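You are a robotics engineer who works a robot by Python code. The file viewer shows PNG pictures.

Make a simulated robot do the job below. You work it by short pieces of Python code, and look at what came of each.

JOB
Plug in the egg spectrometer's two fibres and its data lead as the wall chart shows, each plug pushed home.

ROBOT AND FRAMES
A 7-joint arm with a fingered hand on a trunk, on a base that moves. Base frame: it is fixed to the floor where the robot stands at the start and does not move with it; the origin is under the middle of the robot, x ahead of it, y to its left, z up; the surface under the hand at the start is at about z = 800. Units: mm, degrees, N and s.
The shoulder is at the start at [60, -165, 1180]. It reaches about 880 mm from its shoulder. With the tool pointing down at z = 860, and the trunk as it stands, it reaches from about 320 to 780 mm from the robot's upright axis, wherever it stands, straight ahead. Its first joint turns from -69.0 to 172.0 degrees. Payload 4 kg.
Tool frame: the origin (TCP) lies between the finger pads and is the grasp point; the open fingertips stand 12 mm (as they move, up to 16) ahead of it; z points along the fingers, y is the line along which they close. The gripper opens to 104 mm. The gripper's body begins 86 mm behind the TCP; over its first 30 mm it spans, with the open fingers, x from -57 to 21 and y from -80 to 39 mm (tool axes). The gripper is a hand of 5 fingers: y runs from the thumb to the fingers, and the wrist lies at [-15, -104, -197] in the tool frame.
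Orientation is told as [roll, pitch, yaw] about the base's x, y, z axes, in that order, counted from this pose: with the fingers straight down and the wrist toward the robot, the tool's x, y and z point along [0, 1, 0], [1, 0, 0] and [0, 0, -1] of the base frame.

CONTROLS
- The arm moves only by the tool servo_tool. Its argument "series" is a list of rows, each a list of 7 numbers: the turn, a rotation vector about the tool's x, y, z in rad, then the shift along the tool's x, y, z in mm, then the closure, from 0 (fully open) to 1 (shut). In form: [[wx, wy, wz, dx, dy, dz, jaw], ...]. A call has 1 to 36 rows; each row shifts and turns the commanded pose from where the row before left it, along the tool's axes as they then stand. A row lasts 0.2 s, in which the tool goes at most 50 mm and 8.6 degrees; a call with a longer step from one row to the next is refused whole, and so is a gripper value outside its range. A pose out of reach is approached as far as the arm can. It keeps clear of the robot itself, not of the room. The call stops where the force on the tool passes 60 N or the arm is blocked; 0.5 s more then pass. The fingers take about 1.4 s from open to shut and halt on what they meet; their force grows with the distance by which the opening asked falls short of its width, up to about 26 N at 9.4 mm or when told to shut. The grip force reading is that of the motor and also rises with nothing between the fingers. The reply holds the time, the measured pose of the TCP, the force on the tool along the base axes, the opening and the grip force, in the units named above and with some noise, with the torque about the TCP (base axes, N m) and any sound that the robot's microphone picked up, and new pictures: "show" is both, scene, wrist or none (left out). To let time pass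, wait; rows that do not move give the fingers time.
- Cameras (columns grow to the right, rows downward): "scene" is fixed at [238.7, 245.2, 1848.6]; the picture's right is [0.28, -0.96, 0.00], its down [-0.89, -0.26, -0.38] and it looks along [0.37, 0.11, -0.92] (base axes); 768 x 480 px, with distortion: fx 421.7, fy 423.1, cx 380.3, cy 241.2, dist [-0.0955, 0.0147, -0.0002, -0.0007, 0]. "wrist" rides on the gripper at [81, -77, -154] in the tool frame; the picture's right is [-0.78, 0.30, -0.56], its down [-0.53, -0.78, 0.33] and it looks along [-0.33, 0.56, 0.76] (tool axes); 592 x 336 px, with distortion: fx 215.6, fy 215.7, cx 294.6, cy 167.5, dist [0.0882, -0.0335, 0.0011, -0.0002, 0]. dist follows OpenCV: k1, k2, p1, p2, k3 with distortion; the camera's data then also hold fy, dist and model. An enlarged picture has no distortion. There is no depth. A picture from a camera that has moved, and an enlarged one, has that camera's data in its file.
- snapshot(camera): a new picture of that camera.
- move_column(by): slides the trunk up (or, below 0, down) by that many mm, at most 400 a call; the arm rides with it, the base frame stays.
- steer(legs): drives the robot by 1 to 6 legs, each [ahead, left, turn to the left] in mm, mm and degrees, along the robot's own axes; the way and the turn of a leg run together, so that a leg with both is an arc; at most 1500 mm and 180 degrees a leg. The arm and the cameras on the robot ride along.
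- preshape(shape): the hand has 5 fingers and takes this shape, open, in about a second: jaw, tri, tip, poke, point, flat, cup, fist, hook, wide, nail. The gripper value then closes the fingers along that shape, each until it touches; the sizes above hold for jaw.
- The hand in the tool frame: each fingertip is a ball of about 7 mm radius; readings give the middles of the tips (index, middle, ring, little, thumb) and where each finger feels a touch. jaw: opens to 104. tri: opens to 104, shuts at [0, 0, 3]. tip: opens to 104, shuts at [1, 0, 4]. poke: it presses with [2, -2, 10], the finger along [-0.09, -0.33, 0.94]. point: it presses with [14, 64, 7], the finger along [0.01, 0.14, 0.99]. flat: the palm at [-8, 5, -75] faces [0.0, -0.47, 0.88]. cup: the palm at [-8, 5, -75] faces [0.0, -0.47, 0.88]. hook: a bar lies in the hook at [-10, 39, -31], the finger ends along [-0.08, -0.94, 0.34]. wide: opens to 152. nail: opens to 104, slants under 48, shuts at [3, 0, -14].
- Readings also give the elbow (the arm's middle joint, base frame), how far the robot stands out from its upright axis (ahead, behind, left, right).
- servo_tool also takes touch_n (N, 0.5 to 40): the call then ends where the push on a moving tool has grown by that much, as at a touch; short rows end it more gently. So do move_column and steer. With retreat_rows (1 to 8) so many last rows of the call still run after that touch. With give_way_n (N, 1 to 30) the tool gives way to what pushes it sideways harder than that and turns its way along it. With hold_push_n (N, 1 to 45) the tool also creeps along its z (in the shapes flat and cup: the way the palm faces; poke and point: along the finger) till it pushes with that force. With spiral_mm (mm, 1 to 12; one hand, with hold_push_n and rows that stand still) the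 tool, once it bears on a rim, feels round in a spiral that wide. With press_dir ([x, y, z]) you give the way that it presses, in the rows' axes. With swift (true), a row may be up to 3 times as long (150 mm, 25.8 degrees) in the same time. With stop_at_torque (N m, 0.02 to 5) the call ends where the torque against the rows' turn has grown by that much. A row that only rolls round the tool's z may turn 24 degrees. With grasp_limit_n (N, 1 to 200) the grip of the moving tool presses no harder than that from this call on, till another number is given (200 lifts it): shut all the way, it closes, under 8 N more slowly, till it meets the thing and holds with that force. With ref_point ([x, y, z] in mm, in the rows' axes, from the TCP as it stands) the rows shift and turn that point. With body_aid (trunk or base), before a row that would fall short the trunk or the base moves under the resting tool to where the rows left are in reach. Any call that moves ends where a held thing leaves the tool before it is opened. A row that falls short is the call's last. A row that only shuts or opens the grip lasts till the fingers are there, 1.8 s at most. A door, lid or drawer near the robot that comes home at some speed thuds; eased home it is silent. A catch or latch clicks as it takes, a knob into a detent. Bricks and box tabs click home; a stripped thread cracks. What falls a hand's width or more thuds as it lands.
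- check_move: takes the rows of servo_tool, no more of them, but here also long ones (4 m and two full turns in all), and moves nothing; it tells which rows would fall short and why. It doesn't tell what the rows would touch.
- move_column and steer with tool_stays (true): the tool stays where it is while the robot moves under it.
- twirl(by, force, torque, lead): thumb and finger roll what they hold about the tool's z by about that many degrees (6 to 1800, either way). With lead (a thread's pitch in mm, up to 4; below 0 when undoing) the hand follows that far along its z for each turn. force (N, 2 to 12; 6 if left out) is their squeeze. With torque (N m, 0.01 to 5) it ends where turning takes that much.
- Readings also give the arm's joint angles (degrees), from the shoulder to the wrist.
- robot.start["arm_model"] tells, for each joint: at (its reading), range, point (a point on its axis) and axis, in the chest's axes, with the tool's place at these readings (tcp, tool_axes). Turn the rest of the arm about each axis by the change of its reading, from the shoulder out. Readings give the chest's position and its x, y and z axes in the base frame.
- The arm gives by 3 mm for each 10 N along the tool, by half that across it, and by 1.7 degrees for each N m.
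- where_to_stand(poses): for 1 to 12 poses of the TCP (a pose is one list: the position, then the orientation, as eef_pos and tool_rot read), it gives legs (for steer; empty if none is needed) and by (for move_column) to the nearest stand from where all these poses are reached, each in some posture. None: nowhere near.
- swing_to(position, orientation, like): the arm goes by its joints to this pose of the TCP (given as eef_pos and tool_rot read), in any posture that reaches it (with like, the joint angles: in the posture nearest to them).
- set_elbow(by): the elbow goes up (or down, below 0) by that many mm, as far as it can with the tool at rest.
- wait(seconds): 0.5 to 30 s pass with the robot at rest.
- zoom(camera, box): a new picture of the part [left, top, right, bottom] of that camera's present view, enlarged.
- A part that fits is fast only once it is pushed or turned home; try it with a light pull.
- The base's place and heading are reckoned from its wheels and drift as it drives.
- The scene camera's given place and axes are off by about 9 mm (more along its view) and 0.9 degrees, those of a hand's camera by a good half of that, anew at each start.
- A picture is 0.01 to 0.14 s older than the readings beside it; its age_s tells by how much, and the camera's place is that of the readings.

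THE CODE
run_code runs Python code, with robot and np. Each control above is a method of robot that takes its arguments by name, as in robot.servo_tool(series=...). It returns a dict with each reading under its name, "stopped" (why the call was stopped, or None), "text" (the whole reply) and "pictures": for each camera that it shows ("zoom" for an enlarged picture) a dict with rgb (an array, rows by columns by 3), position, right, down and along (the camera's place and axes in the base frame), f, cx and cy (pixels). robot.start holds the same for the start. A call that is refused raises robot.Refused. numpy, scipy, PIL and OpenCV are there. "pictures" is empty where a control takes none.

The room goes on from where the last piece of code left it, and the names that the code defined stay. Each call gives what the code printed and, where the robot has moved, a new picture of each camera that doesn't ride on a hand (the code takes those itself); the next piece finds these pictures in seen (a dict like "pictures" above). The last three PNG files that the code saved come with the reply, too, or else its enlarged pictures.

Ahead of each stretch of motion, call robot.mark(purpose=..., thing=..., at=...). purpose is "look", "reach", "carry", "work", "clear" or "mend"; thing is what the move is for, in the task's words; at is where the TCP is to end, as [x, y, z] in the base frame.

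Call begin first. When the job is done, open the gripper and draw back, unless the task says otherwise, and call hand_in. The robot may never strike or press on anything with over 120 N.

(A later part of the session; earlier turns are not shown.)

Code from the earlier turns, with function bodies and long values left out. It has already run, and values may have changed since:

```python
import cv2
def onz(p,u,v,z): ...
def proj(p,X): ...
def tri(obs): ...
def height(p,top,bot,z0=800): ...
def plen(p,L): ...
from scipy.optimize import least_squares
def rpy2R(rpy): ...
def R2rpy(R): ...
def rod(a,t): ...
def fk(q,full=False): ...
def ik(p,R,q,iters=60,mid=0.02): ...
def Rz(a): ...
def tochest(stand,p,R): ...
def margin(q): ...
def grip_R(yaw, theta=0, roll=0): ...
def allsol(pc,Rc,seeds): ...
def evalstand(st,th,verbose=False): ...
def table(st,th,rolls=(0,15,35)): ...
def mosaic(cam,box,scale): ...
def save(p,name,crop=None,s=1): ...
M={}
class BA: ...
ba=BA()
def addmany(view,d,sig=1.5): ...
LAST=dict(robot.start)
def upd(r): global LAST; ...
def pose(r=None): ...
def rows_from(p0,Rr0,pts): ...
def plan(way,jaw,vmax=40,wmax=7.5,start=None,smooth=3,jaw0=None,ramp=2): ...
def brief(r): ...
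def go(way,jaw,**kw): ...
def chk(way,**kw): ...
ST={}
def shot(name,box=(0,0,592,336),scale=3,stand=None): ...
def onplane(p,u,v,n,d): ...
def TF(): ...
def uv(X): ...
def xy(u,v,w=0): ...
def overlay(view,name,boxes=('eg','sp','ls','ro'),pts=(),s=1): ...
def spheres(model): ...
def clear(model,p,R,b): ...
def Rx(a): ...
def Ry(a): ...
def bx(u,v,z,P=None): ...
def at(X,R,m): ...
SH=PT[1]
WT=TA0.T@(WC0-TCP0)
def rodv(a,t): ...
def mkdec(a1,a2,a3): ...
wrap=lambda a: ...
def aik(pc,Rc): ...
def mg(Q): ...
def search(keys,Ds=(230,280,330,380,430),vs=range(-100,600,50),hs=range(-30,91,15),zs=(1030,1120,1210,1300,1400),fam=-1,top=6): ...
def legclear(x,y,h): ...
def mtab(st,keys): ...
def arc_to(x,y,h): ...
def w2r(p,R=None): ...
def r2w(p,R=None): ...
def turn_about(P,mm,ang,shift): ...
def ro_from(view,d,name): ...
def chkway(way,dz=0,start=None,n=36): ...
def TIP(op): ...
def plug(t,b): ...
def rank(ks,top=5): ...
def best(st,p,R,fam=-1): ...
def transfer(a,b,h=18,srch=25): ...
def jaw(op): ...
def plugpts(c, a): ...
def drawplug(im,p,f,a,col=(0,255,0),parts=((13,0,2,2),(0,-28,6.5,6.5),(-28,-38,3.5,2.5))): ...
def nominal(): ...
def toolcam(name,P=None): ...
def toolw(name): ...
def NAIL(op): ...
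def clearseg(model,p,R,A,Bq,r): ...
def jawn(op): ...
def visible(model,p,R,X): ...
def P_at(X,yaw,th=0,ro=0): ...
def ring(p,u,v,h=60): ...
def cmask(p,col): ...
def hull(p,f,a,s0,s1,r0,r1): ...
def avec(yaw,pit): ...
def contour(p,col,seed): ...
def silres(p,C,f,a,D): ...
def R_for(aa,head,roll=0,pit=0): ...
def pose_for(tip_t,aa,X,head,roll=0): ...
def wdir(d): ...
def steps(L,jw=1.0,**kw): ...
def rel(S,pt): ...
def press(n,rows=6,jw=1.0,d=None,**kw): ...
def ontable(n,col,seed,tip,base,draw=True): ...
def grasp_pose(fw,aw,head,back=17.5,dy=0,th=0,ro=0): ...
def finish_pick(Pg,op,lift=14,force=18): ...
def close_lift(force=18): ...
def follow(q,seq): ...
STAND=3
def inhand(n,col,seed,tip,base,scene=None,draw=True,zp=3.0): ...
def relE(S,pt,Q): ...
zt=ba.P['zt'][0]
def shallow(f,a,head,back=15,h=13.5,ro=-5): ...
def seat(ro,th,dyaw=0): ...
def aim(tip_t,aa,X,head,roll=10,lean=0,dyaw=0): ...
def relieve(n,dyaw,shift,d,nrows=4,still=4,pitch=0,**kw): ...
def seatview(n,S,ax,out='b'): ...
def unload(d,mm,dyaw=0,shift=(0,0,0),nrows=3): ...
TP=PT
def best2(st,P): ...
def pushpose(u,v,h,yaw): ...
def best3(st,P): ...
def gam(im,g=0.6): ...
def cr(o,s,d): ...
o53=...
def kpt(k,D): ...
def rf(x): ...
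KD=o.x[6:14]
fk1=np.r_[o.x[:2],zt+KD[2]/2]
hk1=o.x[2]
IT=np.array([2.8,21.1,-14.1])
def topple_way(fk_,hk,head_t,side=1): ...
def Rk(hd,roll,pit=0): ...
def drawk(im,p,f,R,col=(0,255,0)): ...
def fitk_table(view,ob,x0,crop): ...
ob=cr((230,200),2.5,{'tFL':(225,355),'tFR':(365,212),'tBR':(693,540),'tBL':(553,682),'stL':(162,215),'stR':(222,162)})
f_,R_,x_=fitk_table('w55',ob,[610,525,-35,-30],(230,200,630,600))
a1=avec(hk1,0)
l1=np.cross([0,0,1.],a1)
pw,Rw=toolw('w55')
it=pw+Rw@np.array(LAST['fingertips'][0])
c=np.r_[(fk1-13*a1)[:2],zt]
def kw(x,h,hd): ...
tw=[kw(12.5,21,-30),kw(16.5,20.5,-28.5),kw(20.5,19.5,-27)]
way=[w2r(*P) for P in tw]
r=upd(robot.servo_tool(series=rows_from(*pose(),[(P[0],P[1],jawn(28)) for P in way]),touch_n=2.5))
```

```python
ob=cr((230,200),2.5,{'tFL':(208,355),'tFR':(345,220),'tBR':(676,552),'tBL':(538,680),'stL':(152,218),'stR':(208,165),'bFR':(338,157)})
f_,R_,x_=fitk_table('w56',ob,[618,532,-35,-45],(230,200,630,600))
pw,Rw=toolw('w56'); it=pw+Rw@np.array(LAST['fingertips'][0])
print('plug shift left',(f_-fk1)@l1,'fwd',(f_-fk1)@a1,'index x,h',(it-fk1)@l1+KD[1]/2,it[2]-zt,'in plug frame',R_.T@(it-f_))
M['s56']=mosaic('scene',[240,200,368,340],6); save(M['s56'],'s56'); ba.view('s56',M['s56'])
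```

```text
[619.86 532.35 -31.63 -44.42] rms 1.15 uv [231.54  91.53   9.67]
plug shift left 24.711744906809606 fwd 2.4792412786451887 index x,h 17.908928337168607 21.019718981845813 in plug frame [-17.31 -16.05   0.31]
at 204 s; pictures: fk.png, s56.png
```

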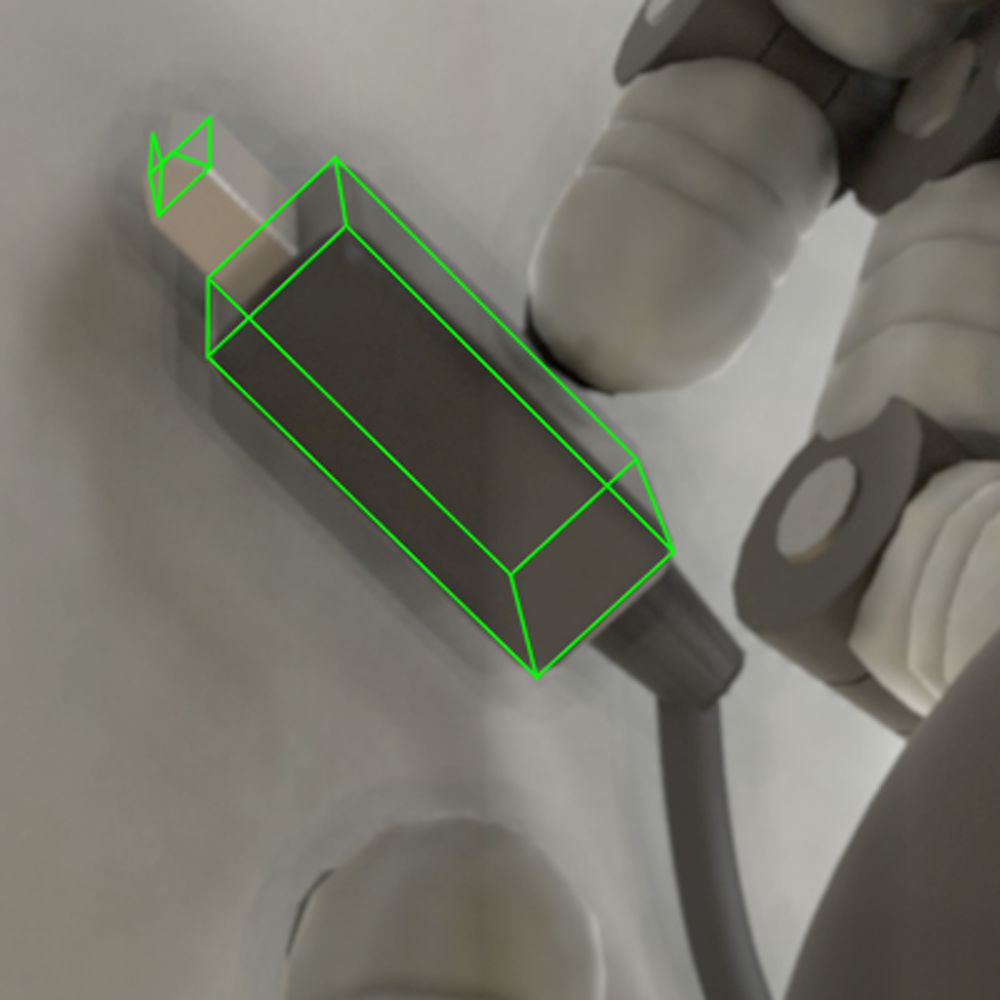

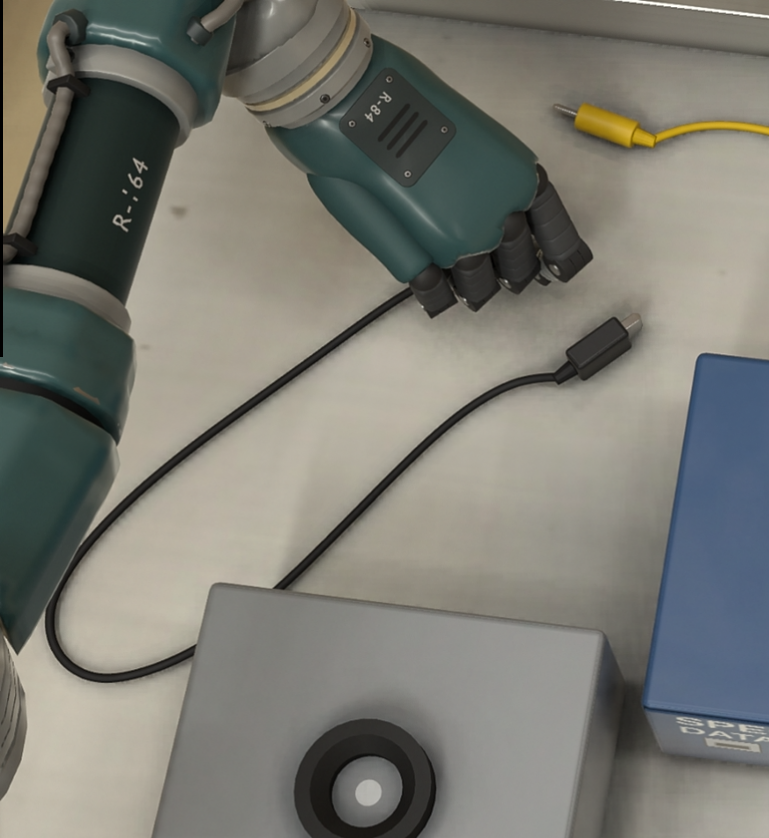

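```python
c=np.r_[(fk1-10*a1)[:2],zt]
tw=[kw(22.5,25.6,-25),kw(26,25.8,-23),kw(29.8,25.6,-21),kw(33,24.8,-19.5),kw(36,23.6,-18),kw(39,22,-16.5),kw(41.5,20.2,-15)]
way=[w2r(*P) for P in tw]
r=chkway(way)
if 'every row' in r['text']:
    r=upd(robot.servo_tool(series=rows_from(*pose(),[(P[0],P[1],jawn(28)) for P in way]),touch_n=2.5)); brief(r)
    shot('w57',(230,130,400,280),6); ba.view('w57',M['w57'],stand=STAND)
    save(gam(M['w57']['rgb']),'a',crop=(230,200,630,600),s=2.5)
```

```text
dz 0 rows->way [0, 1, 2, 3, 4, 5, 6] 
     every row is in reach
stop: None | pos [615.9, 575.3, 807.5] rot [0.2, 0.1, -95.6] F [0.5, -0.7, -0.5] T [-0.02, 0.0, 0.01] open 29.1 grip 0.1 q [73.1, 48.5, -75.0, 39.2, 47.0, -97.1, 112.7] chest [-143.8, 837.8, 1115.7]
   > touch: [[0.3, 17.1, -8.2], -, -, -, -]
   > joints allow a turn about the tool's z of: [10.0, -160.0]
at 207 s; pictures: scene, w57.png, a.png
```

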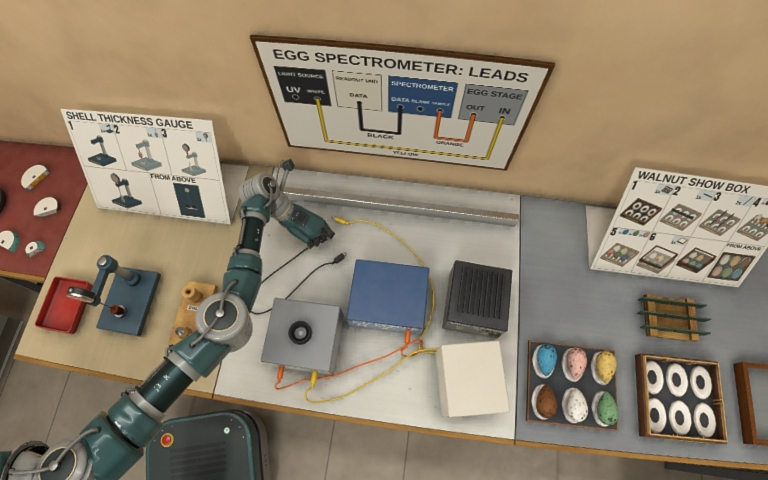

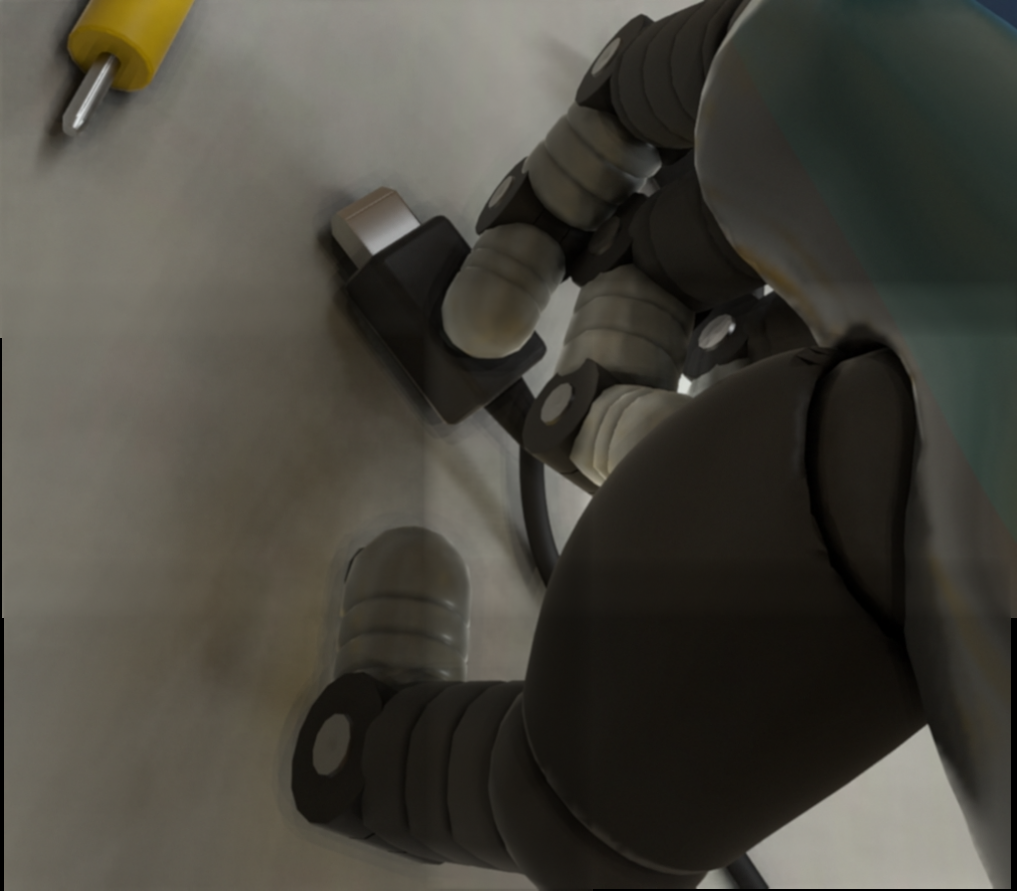

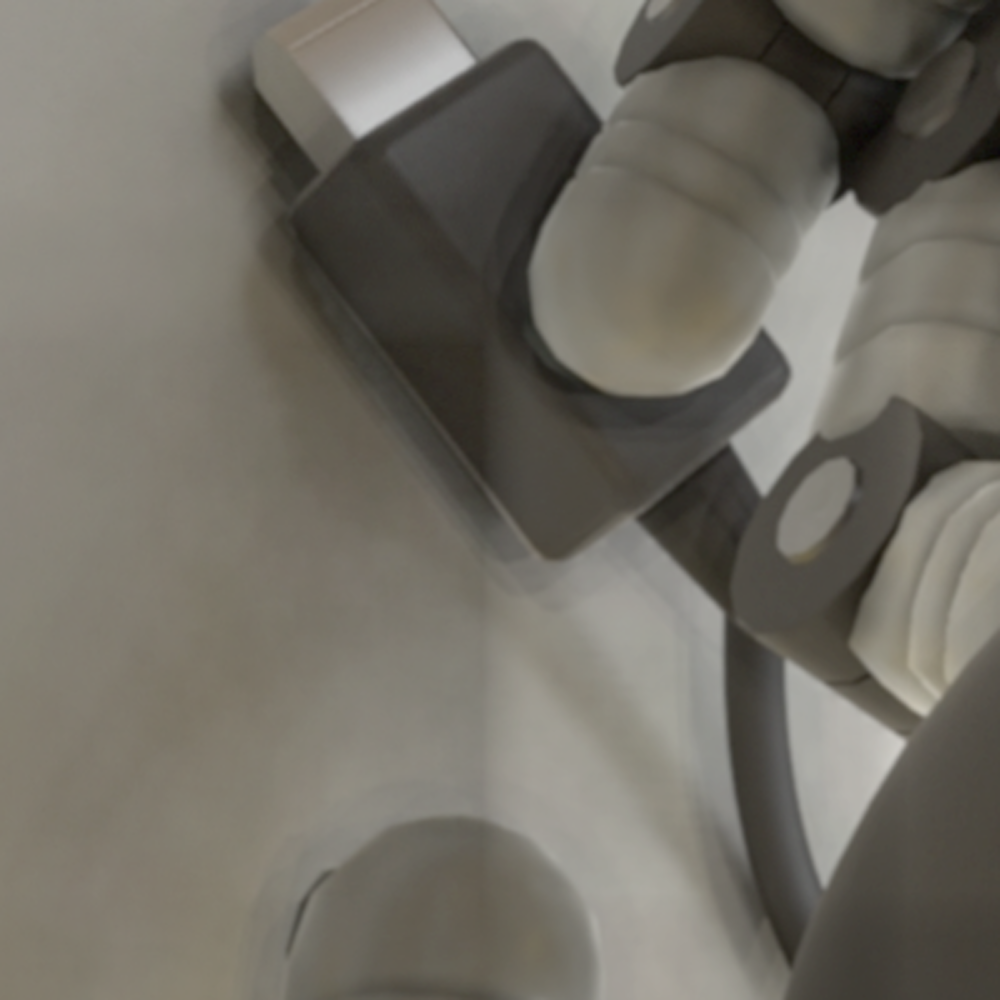

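```python
ob=cr((230,200),2.5,{'tFL':(285,210),'tFR':(368,143),'bFR':(530,32),'bBR':(797,377),'tBL':(553,570),'tBR':(640,508),'stR':(292,48)})
f_,R_,x_=fitk_table('w57',ob,[622,540,-31,-80],(230,160,630,560))
pw,Rw=toolw('w57'); it=pw+Rw@np.array(LAST['fingertips'][0])
print('plug shift left',(f_-fk1)@l1,'fwd',(f_-fk1)@a1,'index x,h',(it-fk1)@l1+KD[1]/2,it[2]-zt,'in plug frame',R_.T@(it-f_))
M['s57']=mosaic('scene',[240,200,368,340],6); save(M['s57'],'s57'); ba.view('s57',M['s57'])
```

```text
[624.37 537.17 -31.13 -87.88] rms 3.76 uv [236.76  95.57   5.73]
plug shift left 31.23615909823141 fwd 3.4530239879944924 index x,h 38.7535788730928 21.19935799343284 in plug frame [-15.42 -15.45   3.71]
at 207 s; pictures: fk.png, s57.png
```

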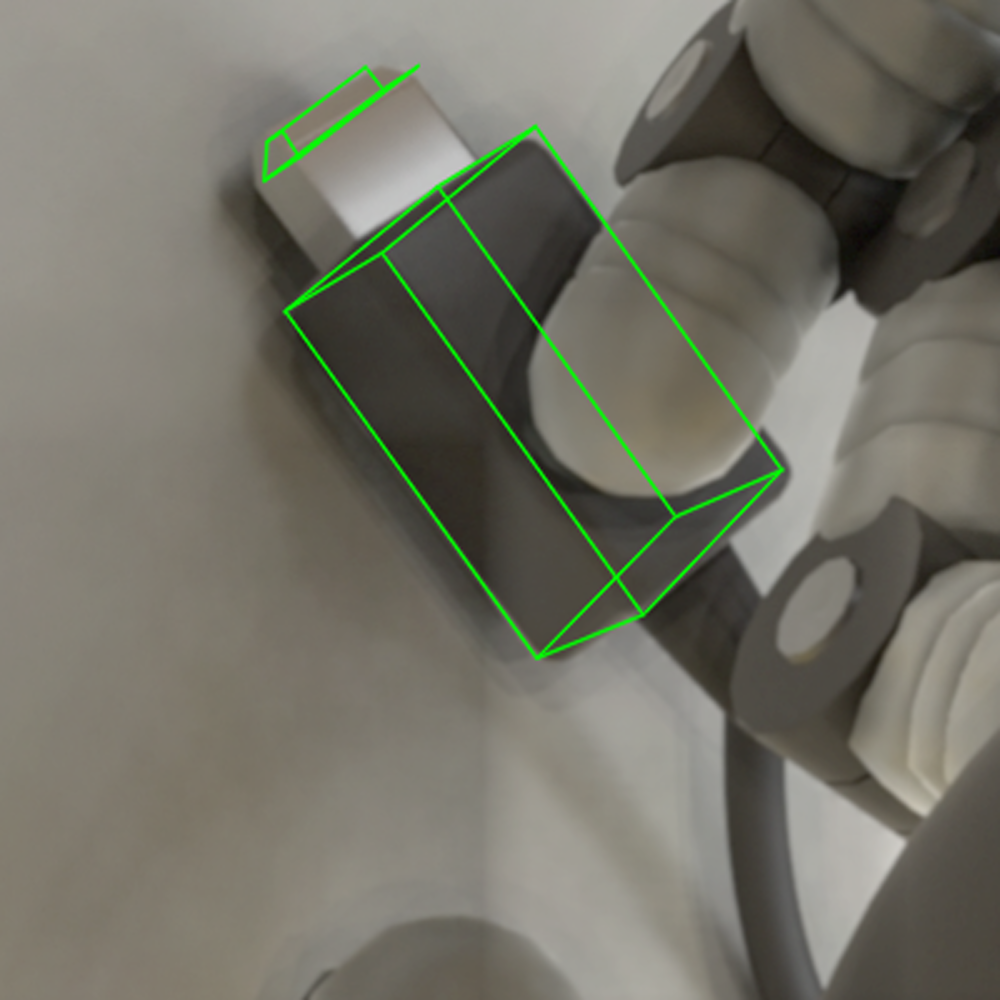

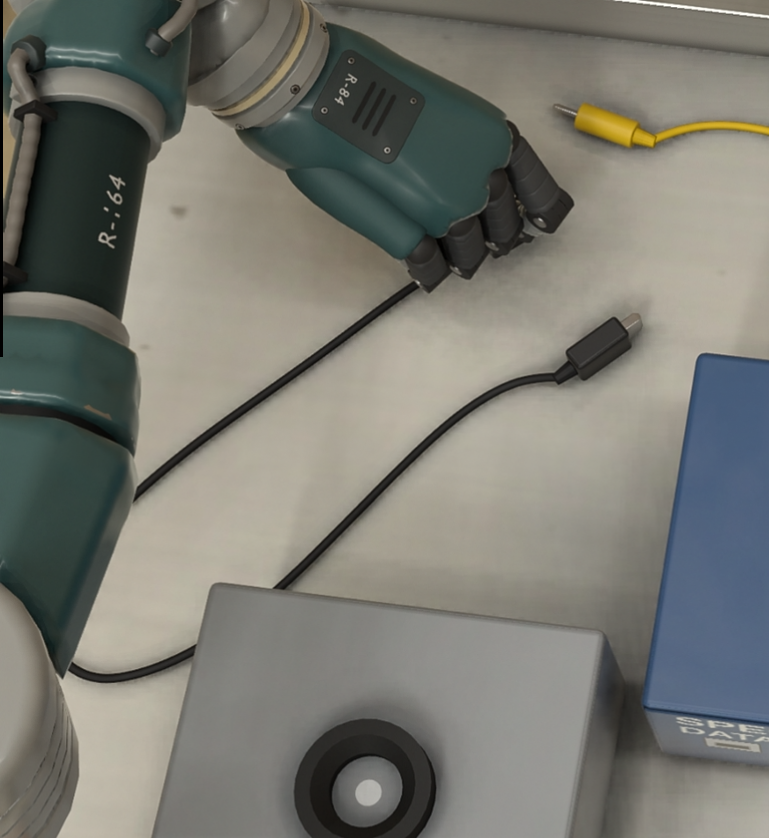

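```python
def fitk_free(view,ob,x0,crop=None,cam=None,prior=None):
    p=cam or ba.camd(view)
    def mk(x): return np.array(x[:3]),Rk(x[3],x[4],x[5])
    def rf(x):
        f,R=mk(x); r=[proj(p,f+R@kpt(k,KD))-px for k,px in ob.items()]
        if prior: r.append(prior(f,R))
        return np.concatenate(r)
    o=least_squares(rf,x0); f,R=mk(o.x); sd=np.sqrt(np.diag(np.linalg.pinv(o.jac.T@o.jac))); print(o.x,'sd',sd,'rms',np.sqrt(np.mean(o.fun**2)).round(2))
    if crop: im=gam(p['rgb']); drawk(im,p,f,R); save(im,'fk',crop=crop,s=2.5)
    return f,R,o.x
ob55=cr((230,200),2.5,{'tFL':(225,355),'tFR':(365,212),'tBR':(693,540),'tBL':(553,682),'stL':(162,215),'stR':(222,162),'bFR':(318,182)})
ob56=cr((230,200),2.5,{'tFL':(208,355),'tFR':(345,220),'tBR':(676,552),'tBL':(538,680),'stL':(152,218),'stR':(208,165),'bFR':(338,157)})
for v_,o_,x0 in(('w53',o53,[604,513,810,-35,0,0]),('w55',ob55,[613,525,810,-35,-33,0]),('w56',ob56,[620,532,810,-35,-44,0]),('w57',ob,[624,537,810,-31,-88,0])):
    f_,R_,x_=fitk_free(v_,o_,x0,(230,160,630,560)); pw,Rw=toolw(v_); it=pw+Rw@np.array(ST[v_]['fingertips'][0]); e=R_.T@(it-f_); print('   h',f_[2]-zt,(f_-13*R_[:,0])[2]-zt,e,np.hypot(e[1],e[2]))
```

```text
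[603.88 513.46 809.91 -34.52   0.21  -0.49] sd [0.36 0.2  0.72 0.31 0.51 0.45] rms 1.11
   h 8.332479645049943 8.222318897525156 [-10.61 -24.42  43.9 ] 50.2338774164332
[613.92 525.71 812.15 -35.47 -35.01   0.24] sd [0.4  0.24 0.6  0.37 0.59 0.52] rms 1.23
   h 10.574155642698656 10.628385987513752 [-17.32 -16.25   0.92] 16.27791364012865
[620.29 532.72 811.94 -32.08 -44.63   1.01] sd [0.39 0.27 0.61 0.38 0.62 0.56] rms 0.8
   h 10.3663649309417 10.595208701139427 [-17.56 -15.75  -1.01] 15.781525150039474
[624.83 538.1  808.24 -35.35 -88.23   6.78] sd [0.33 0.35 0.56 0.49 0.73 0.64] rms 1.41
   h 6.668145416404286 8.203045319046055 [-17.06 -12.57   1.36] 12.642893327799834
at 207 s; pictures: fk.png
```

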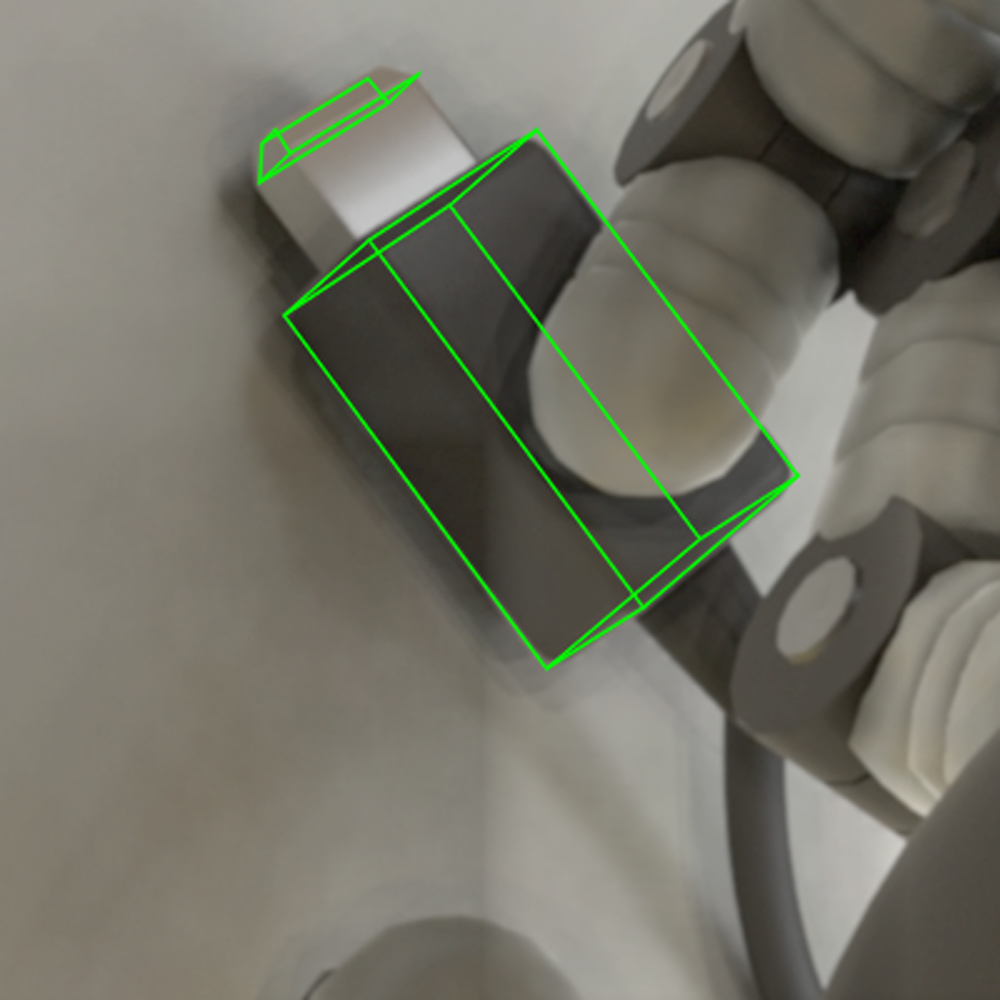

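```python
fk1b,Rk1b=f_.copy(),R_.copy()
ab=avec(x_[3],0); lb=np.cross([0,0,1.],ab)
p,R=pose()
r=upd(robot.servo_tool(series=rows_from(p,R,[(p+wdir(-lb*3+[0,0,2]),Rz(-1.5)@R,jawn(28)),(p+wdir(-lb*6+[0,0,3.5]),Rz(-3)@R,jawn(28))]))); brief(r)
shot('w58',(230,130,400,280),6); ba.view('w58',M['w58'],stand=STAND)
save(gam(M['w58']['rgb']),'a',crop=(230,160,630,560),s=2.5)
```

```text
stop: None | pos [611.7, 570.1, 811.1] rot [0.1, 0.1, -98.6] F [0.4, 1.0, 0.1] T [-0.02, 0.0, -0.01] open 29.1 grip 0.0 q [73.4, 48.4, -74.5, 38.3, 47.2, -98.5, 114.0] chest [-143.7, 837.7, 1115.7]
   > joints allow a turn about the tool's z of: [10.0, -160.0]
at 207 s; pictures: scene, w58.png, a.png
```

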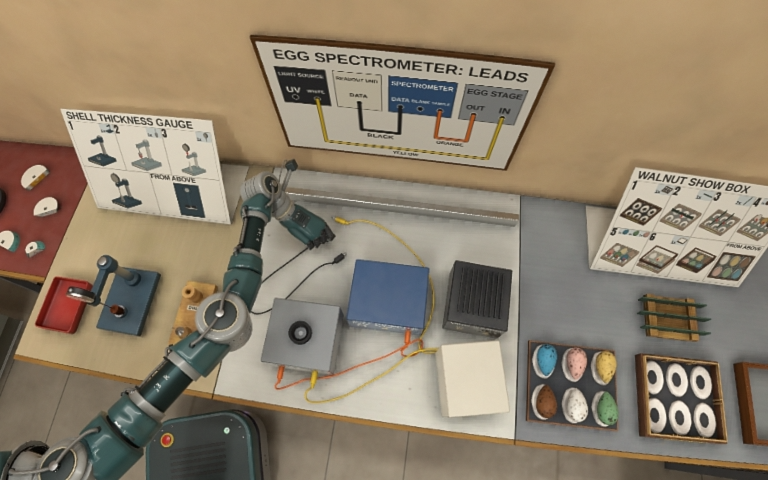

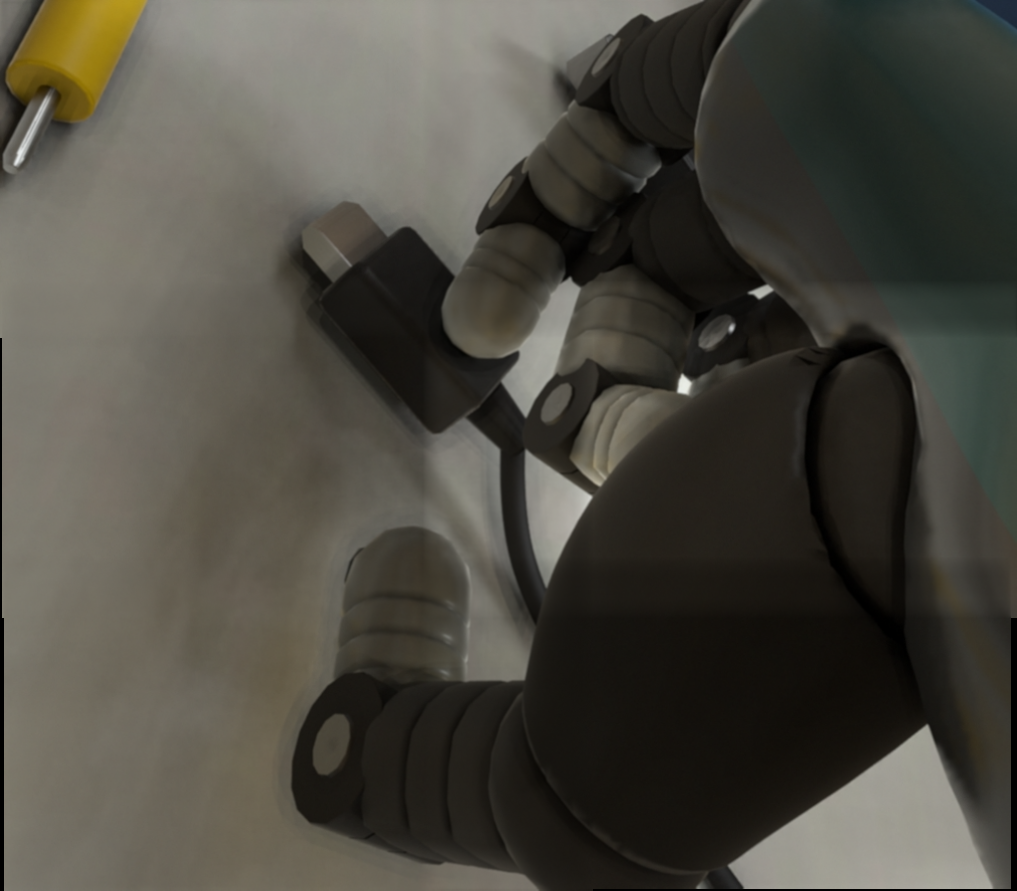

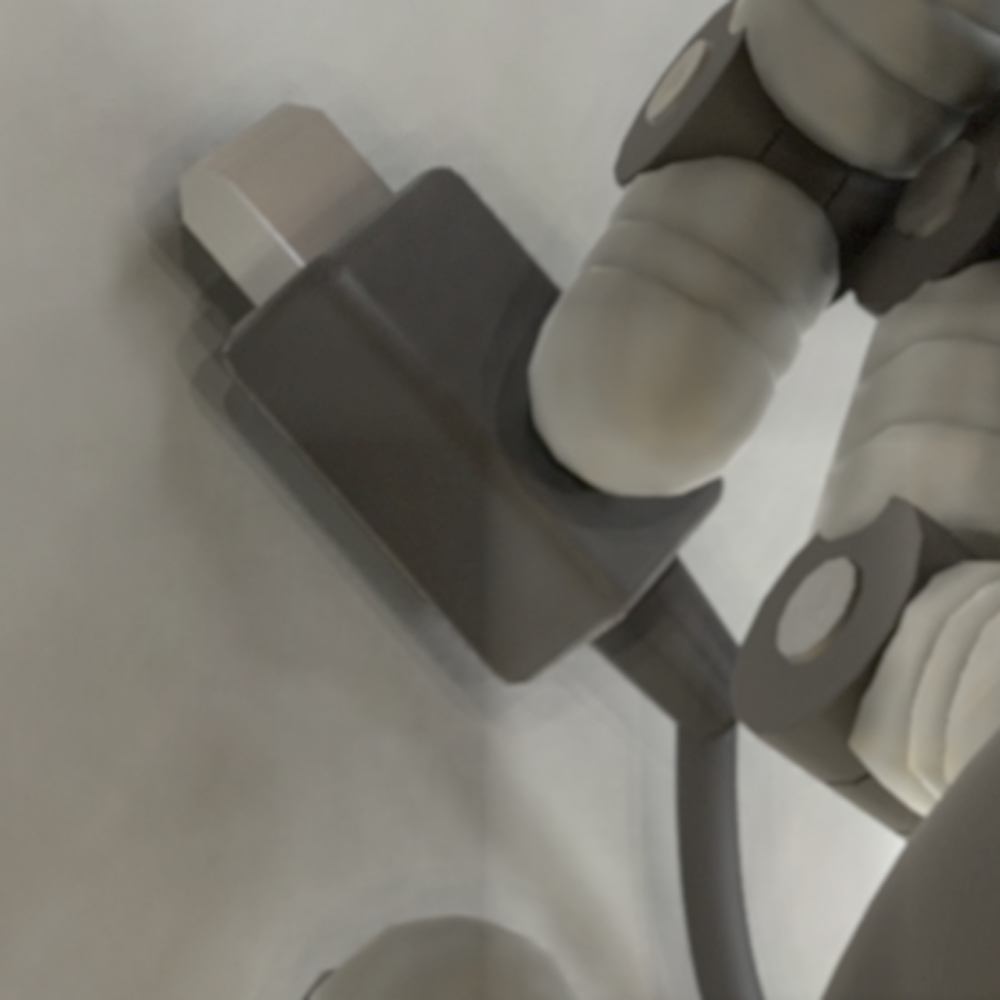

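```python
ob=cr((230,160),2.5,{'tFL':(220,355),'tFR':(330,255),'bFR':(445,157),'bBR':(728,490),'tBL':(512,692),'tBR':(628,612),'stR':(228,178),'stL':(183,222),'sbR':(323,108)})
f_,R_,x_=fitk_free('w58',ob,[624,537,810,-33,-75,3],(230,160,630,560)); pw,Rw=toolw('w58'); it=pw+Rw@np.array(ST['w58']['fingertips'][0]); e=R_.T@(it-f_); print('   h',f_[2]-zt,(f_-13*R_[:,0])[2]-zt,e,np.hypot(e[1],e[2]), 'index h',it[2]-zt)
print([ (k,round((f_+R_@kpt(k,KD))[2]-zt,1)) for k in('bFL','bBL','tFL','tBL','bFR','bBR')])
tc=toolcam('w58'); print(proj(tc,np.array(ST['w58']['fingertips'][0])),proj(tc,np.array(ST['w58']['fingertips'][4])),ST['w58']['fingertips'])
```

```text
[624.47 537.66 809.69 -32.84 -73.01   6.35] sd [0.28 0.29 0.49 0.34 0.56 0.49] rms 0.97
   h 8.115266434806472 9.553144423555295 [-18.3 -13.6   0.5] 13.606341980345809 index h 23.20777123834523
[('bFL', np.float64(0.7)), ('bBL', np.float64(3.6)), ('tFL', np.float64(5.4)), ('tBL', np.float64(8.4)), ('bFR', np.float64(10.8)), ('bBR', np.float64(13.8))]
[501.57 308.31] [416.8  590.01] [[1.8, 21.3, -14.2], [-9.0, -4.9, -46.8], [-24.0, -7.0, -55.0], [-36.1, -7.9, -62.5], [1.8, -22.6, -14.9]]
at 207 s; pictures: fk.png
```

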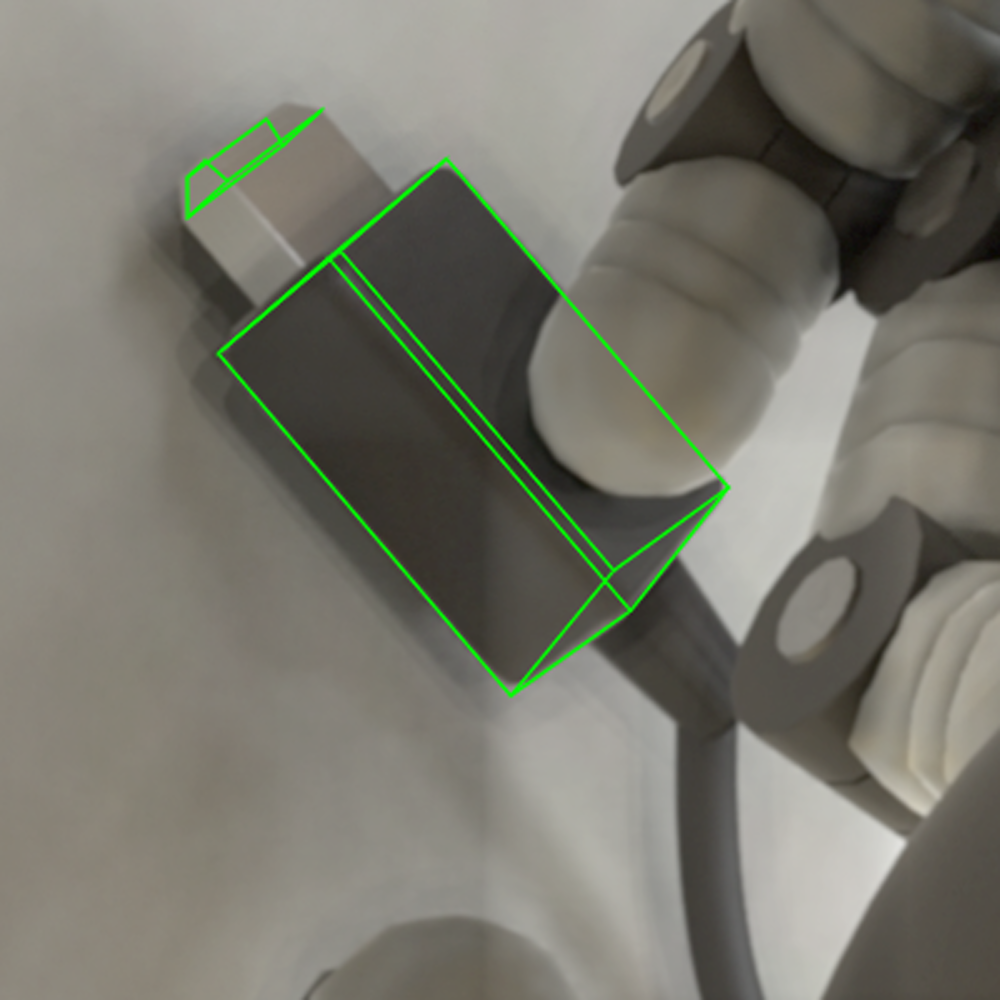

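```python
r=steps([np.array([0,0,2.0])+lb*1.0],jw=jawn(28))
shot('w59',(230,130,400,280),6); ba.view('w59',M['w59'],stand=STAND)
im=gam(M['w59']['rgb']); save(im,'a',crop=(230,160,630,560),s=2.5)
```

```text
stop: None | pos [612.6, 570.6, 812.5] rot [0.0, 0.1, -98.6] F [-0.6, 0.3, -0.4] T [-0.02, 0.02, 0.01] open 29.1 grip 0.0 q [73.6, 48.3, -74.6, 38.0, 47.1, -98.7, 113.7] chest [-143.7, 837.8, 1115.7]
   > joints allow a turn about the tool's z of: [10.0, -160.0]
at 208 s; pictures: scene, w59.png, a.png
```

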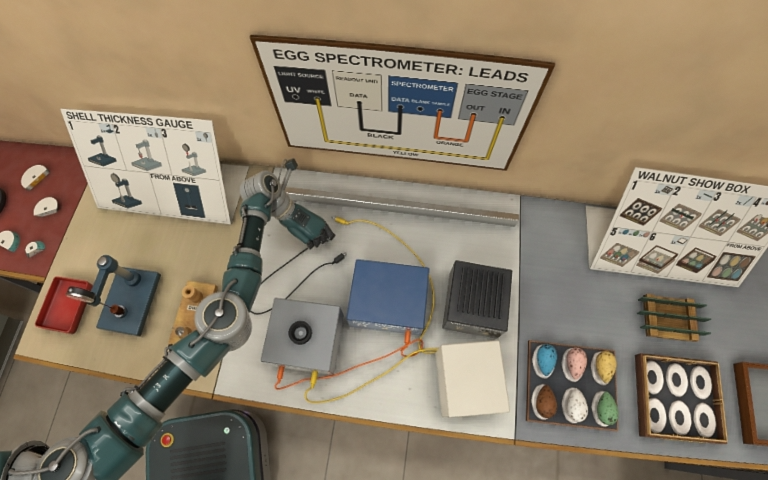

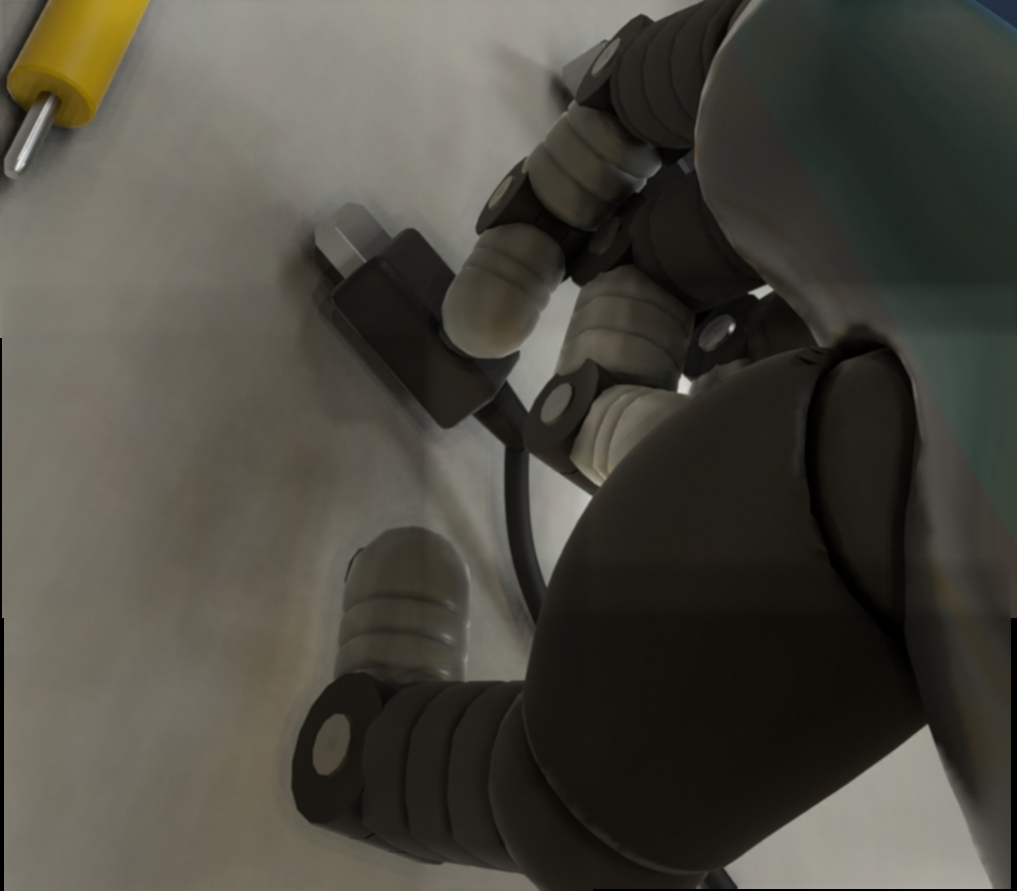

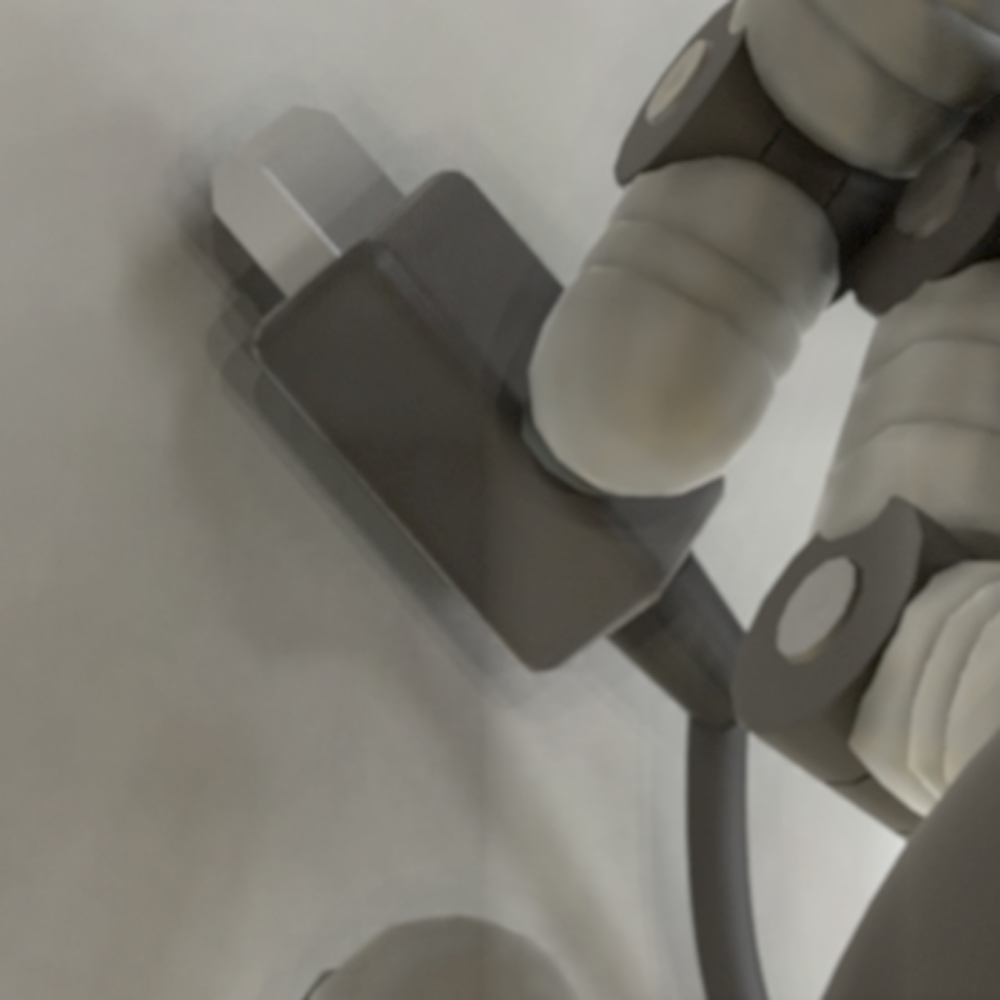

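```python
ob=cr((230,160),2.5,{'tFL':(250,345),'tFR':(370,238),'bFR':(455,160),'bBR':(730,487),'tBL':(538,680),'tBR':(662,590),'stR':(262,165),'stL':(214,212),'sbR':(332,112)})
f_,R_,x_=fitk_free('w59',ob,[624,537,810,-33,-65,3]); pw,Rw=toolw('w59')
ITv=np.array([2.9,21.2,-14.2])
it=pw+Rw@ITv; ab=avec(x_[3],0); lb=np.cross([0,0,1.],ab)
piv=f_+R_@(kpt('bFL',KD)+[-17,0,0]); print('index from pivot: left',(it-piv)@lb,'h',it[2]-zt,'behind front',-(it-f_)@ab,'pivot h',piv[2]-zt)
dl=5.0-(it-piv)@lb; dz=17.3-(it[2]-zt); print(dl,dz)
r=steps([lb*dl*0.6+[0,0,dz*0.3],lb*dl*0.4+[0,0,dz*0.35],np.array([0,0,dz*0.35])],jw=jawn(28),touch_n=4)
shot('w60',(230,130,400,280),6); ba.view('w60',M['w60'],stand=STAND)
save(gam(M['w60']['rgb']),'a',crop=(230,160,630,560),s=2.5)
print(arc_to(-88,848,27.2),legclear(-88,848,27.2))
```

```text
[623.94 535.1  810.95 -32.19 -64.88   5.34] sd [0.29 0.3  0.51 0.32 0.51 0.45] rms 0.94
index from pivot: left 4.650444971997543 h 25.621694999639203 behind front 15.073106162787585 pivot h 2.6976927167886515
0.34955502800245686 -8.321694999639202
stop: None | pos [612.6, 571.2, 806.5] rot [0.0, 0.0, -98.6] F [-0.5, -0.3, 1.9] T [-0.02, -0.02, 0.01] open 28.9 grip 0.1 q [73.1, 47.4, -74.5, 36.6, 46.9, -97.7, 113.7] chest [-144.1, 837.9, 1115.8]
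   > touch: [[5.9, 16.6, -6.6], -, -, -, -]
   > joints allow a turn about the tool's z of: [10.0, -160.0]
[55.9877862182907, -20.791050824212338, 0.0] 29.180449708212166
at 209 s; pictures: scene, w60.png, a.png
```

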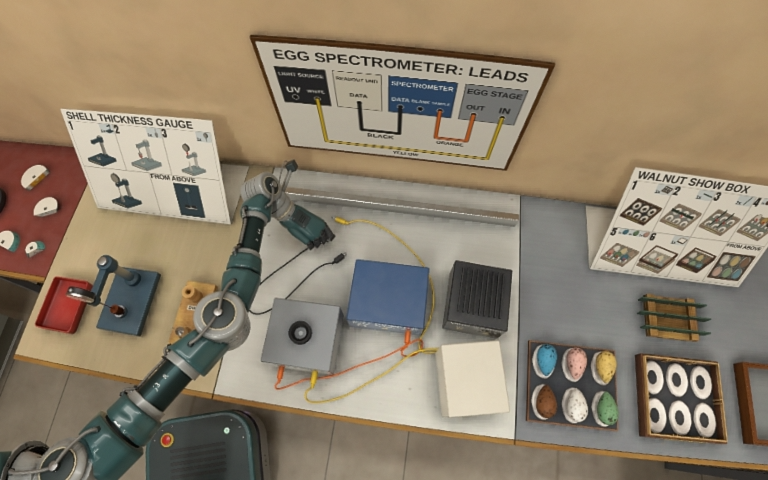

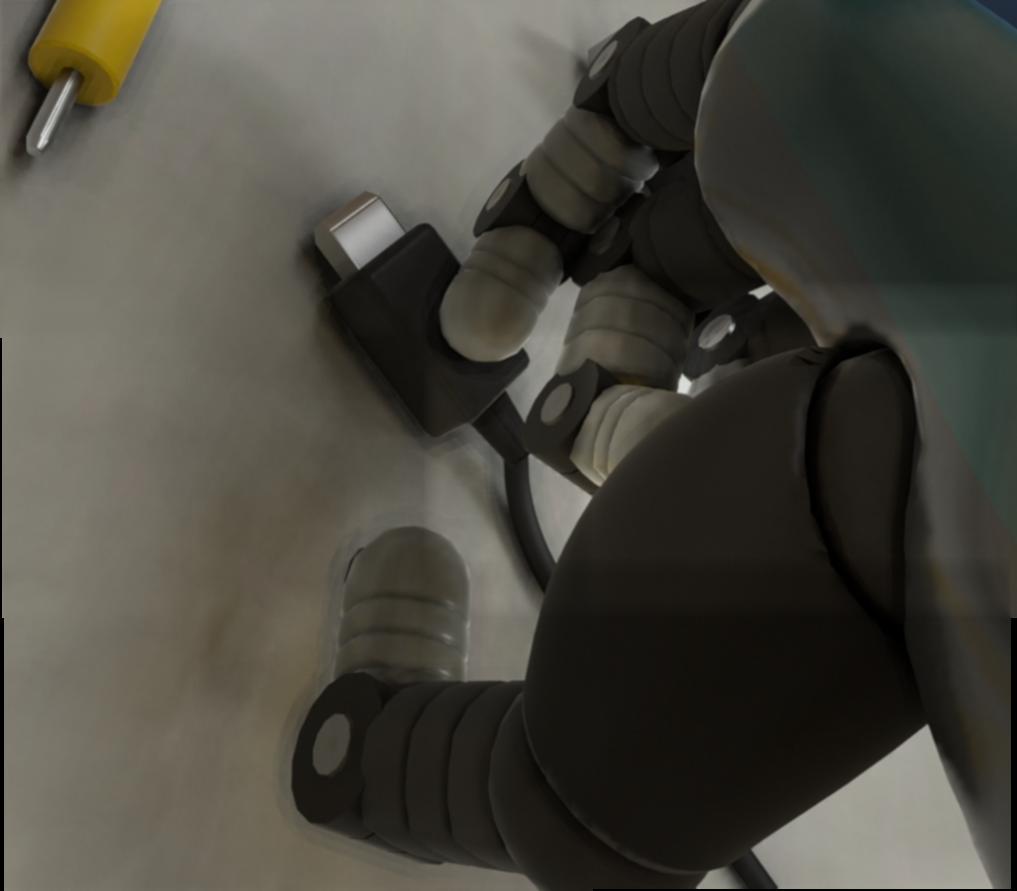

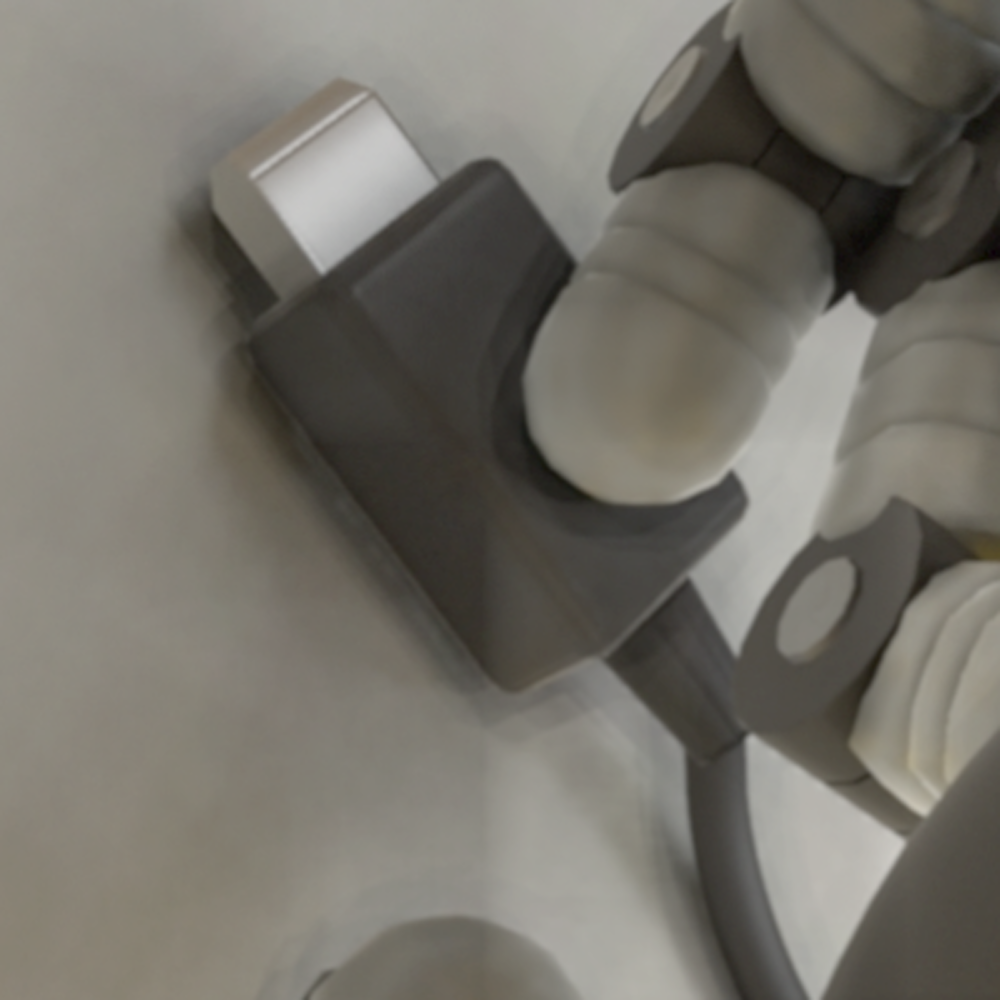

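```python
ob=cr((230,160),2.5,{'tFL':(245,338),'tFR':(340,280),'bFR':(495,150),'bBR':(753,503),'tBL':(510,698),'tBR':(603,655),'stR':(250,178),'stL':(214,210),'sbR':(373,92)})
fk1c,Rk1c,xk1c=fitk_free('w60',ob,[624,537,808,-33,-90,0]); print(uv(fk1c))
leg=arc_to(-95,848,27.2); print(leg,legclear(-95,848,27.2))
robot.mark(purpose='reach',thing='black data lead',at=[float(v) for v in LAST['eef_pos']])
r=upd(robot.steer(legs=[leg],tool_stays=True)); brief(r); print(r['robot x, y, heading'])
STAND=4; ba.par('st4',ba.P['st3'].copy(),[2.5,2.5,0.4])
shot('w61',(230,130,400,280),6); ba.view('w61',M['w61'],stand=STAND)
save(gam(M['w61']['rgb']),'a',crop=(230,160,630,560),s=2.5)
```

```text
[624.59 537.54 807.16 -34.38 -87.83   1.68] sd [0.29 0.3  0.51 0.41 0.65 0.56] rms 1.41
[237.03  95.9    5.69]
[49.76187160525161, -17.591365334801477, 0.0] 34.25510865594836
stop: None | pos [612.9, 570.5, 805.5] rot [0.1, 0.0, -98.7] F [0.0, 0.2, 3.1] T [-0.04, -0.02, 0.03] open 28.6 grip 0.1 q [69.2, 60.4, -75.6, 61.5, 52.5, -103.5, 124.5] chest [-89.7, 844.3, 1114.4]
   > touch: [[6.9, 17.5, -5.9], -, -, -, -]
[-94.7, 846.4, 26.8]
at 211 s; pictures: scene, w61.png, a.png
```

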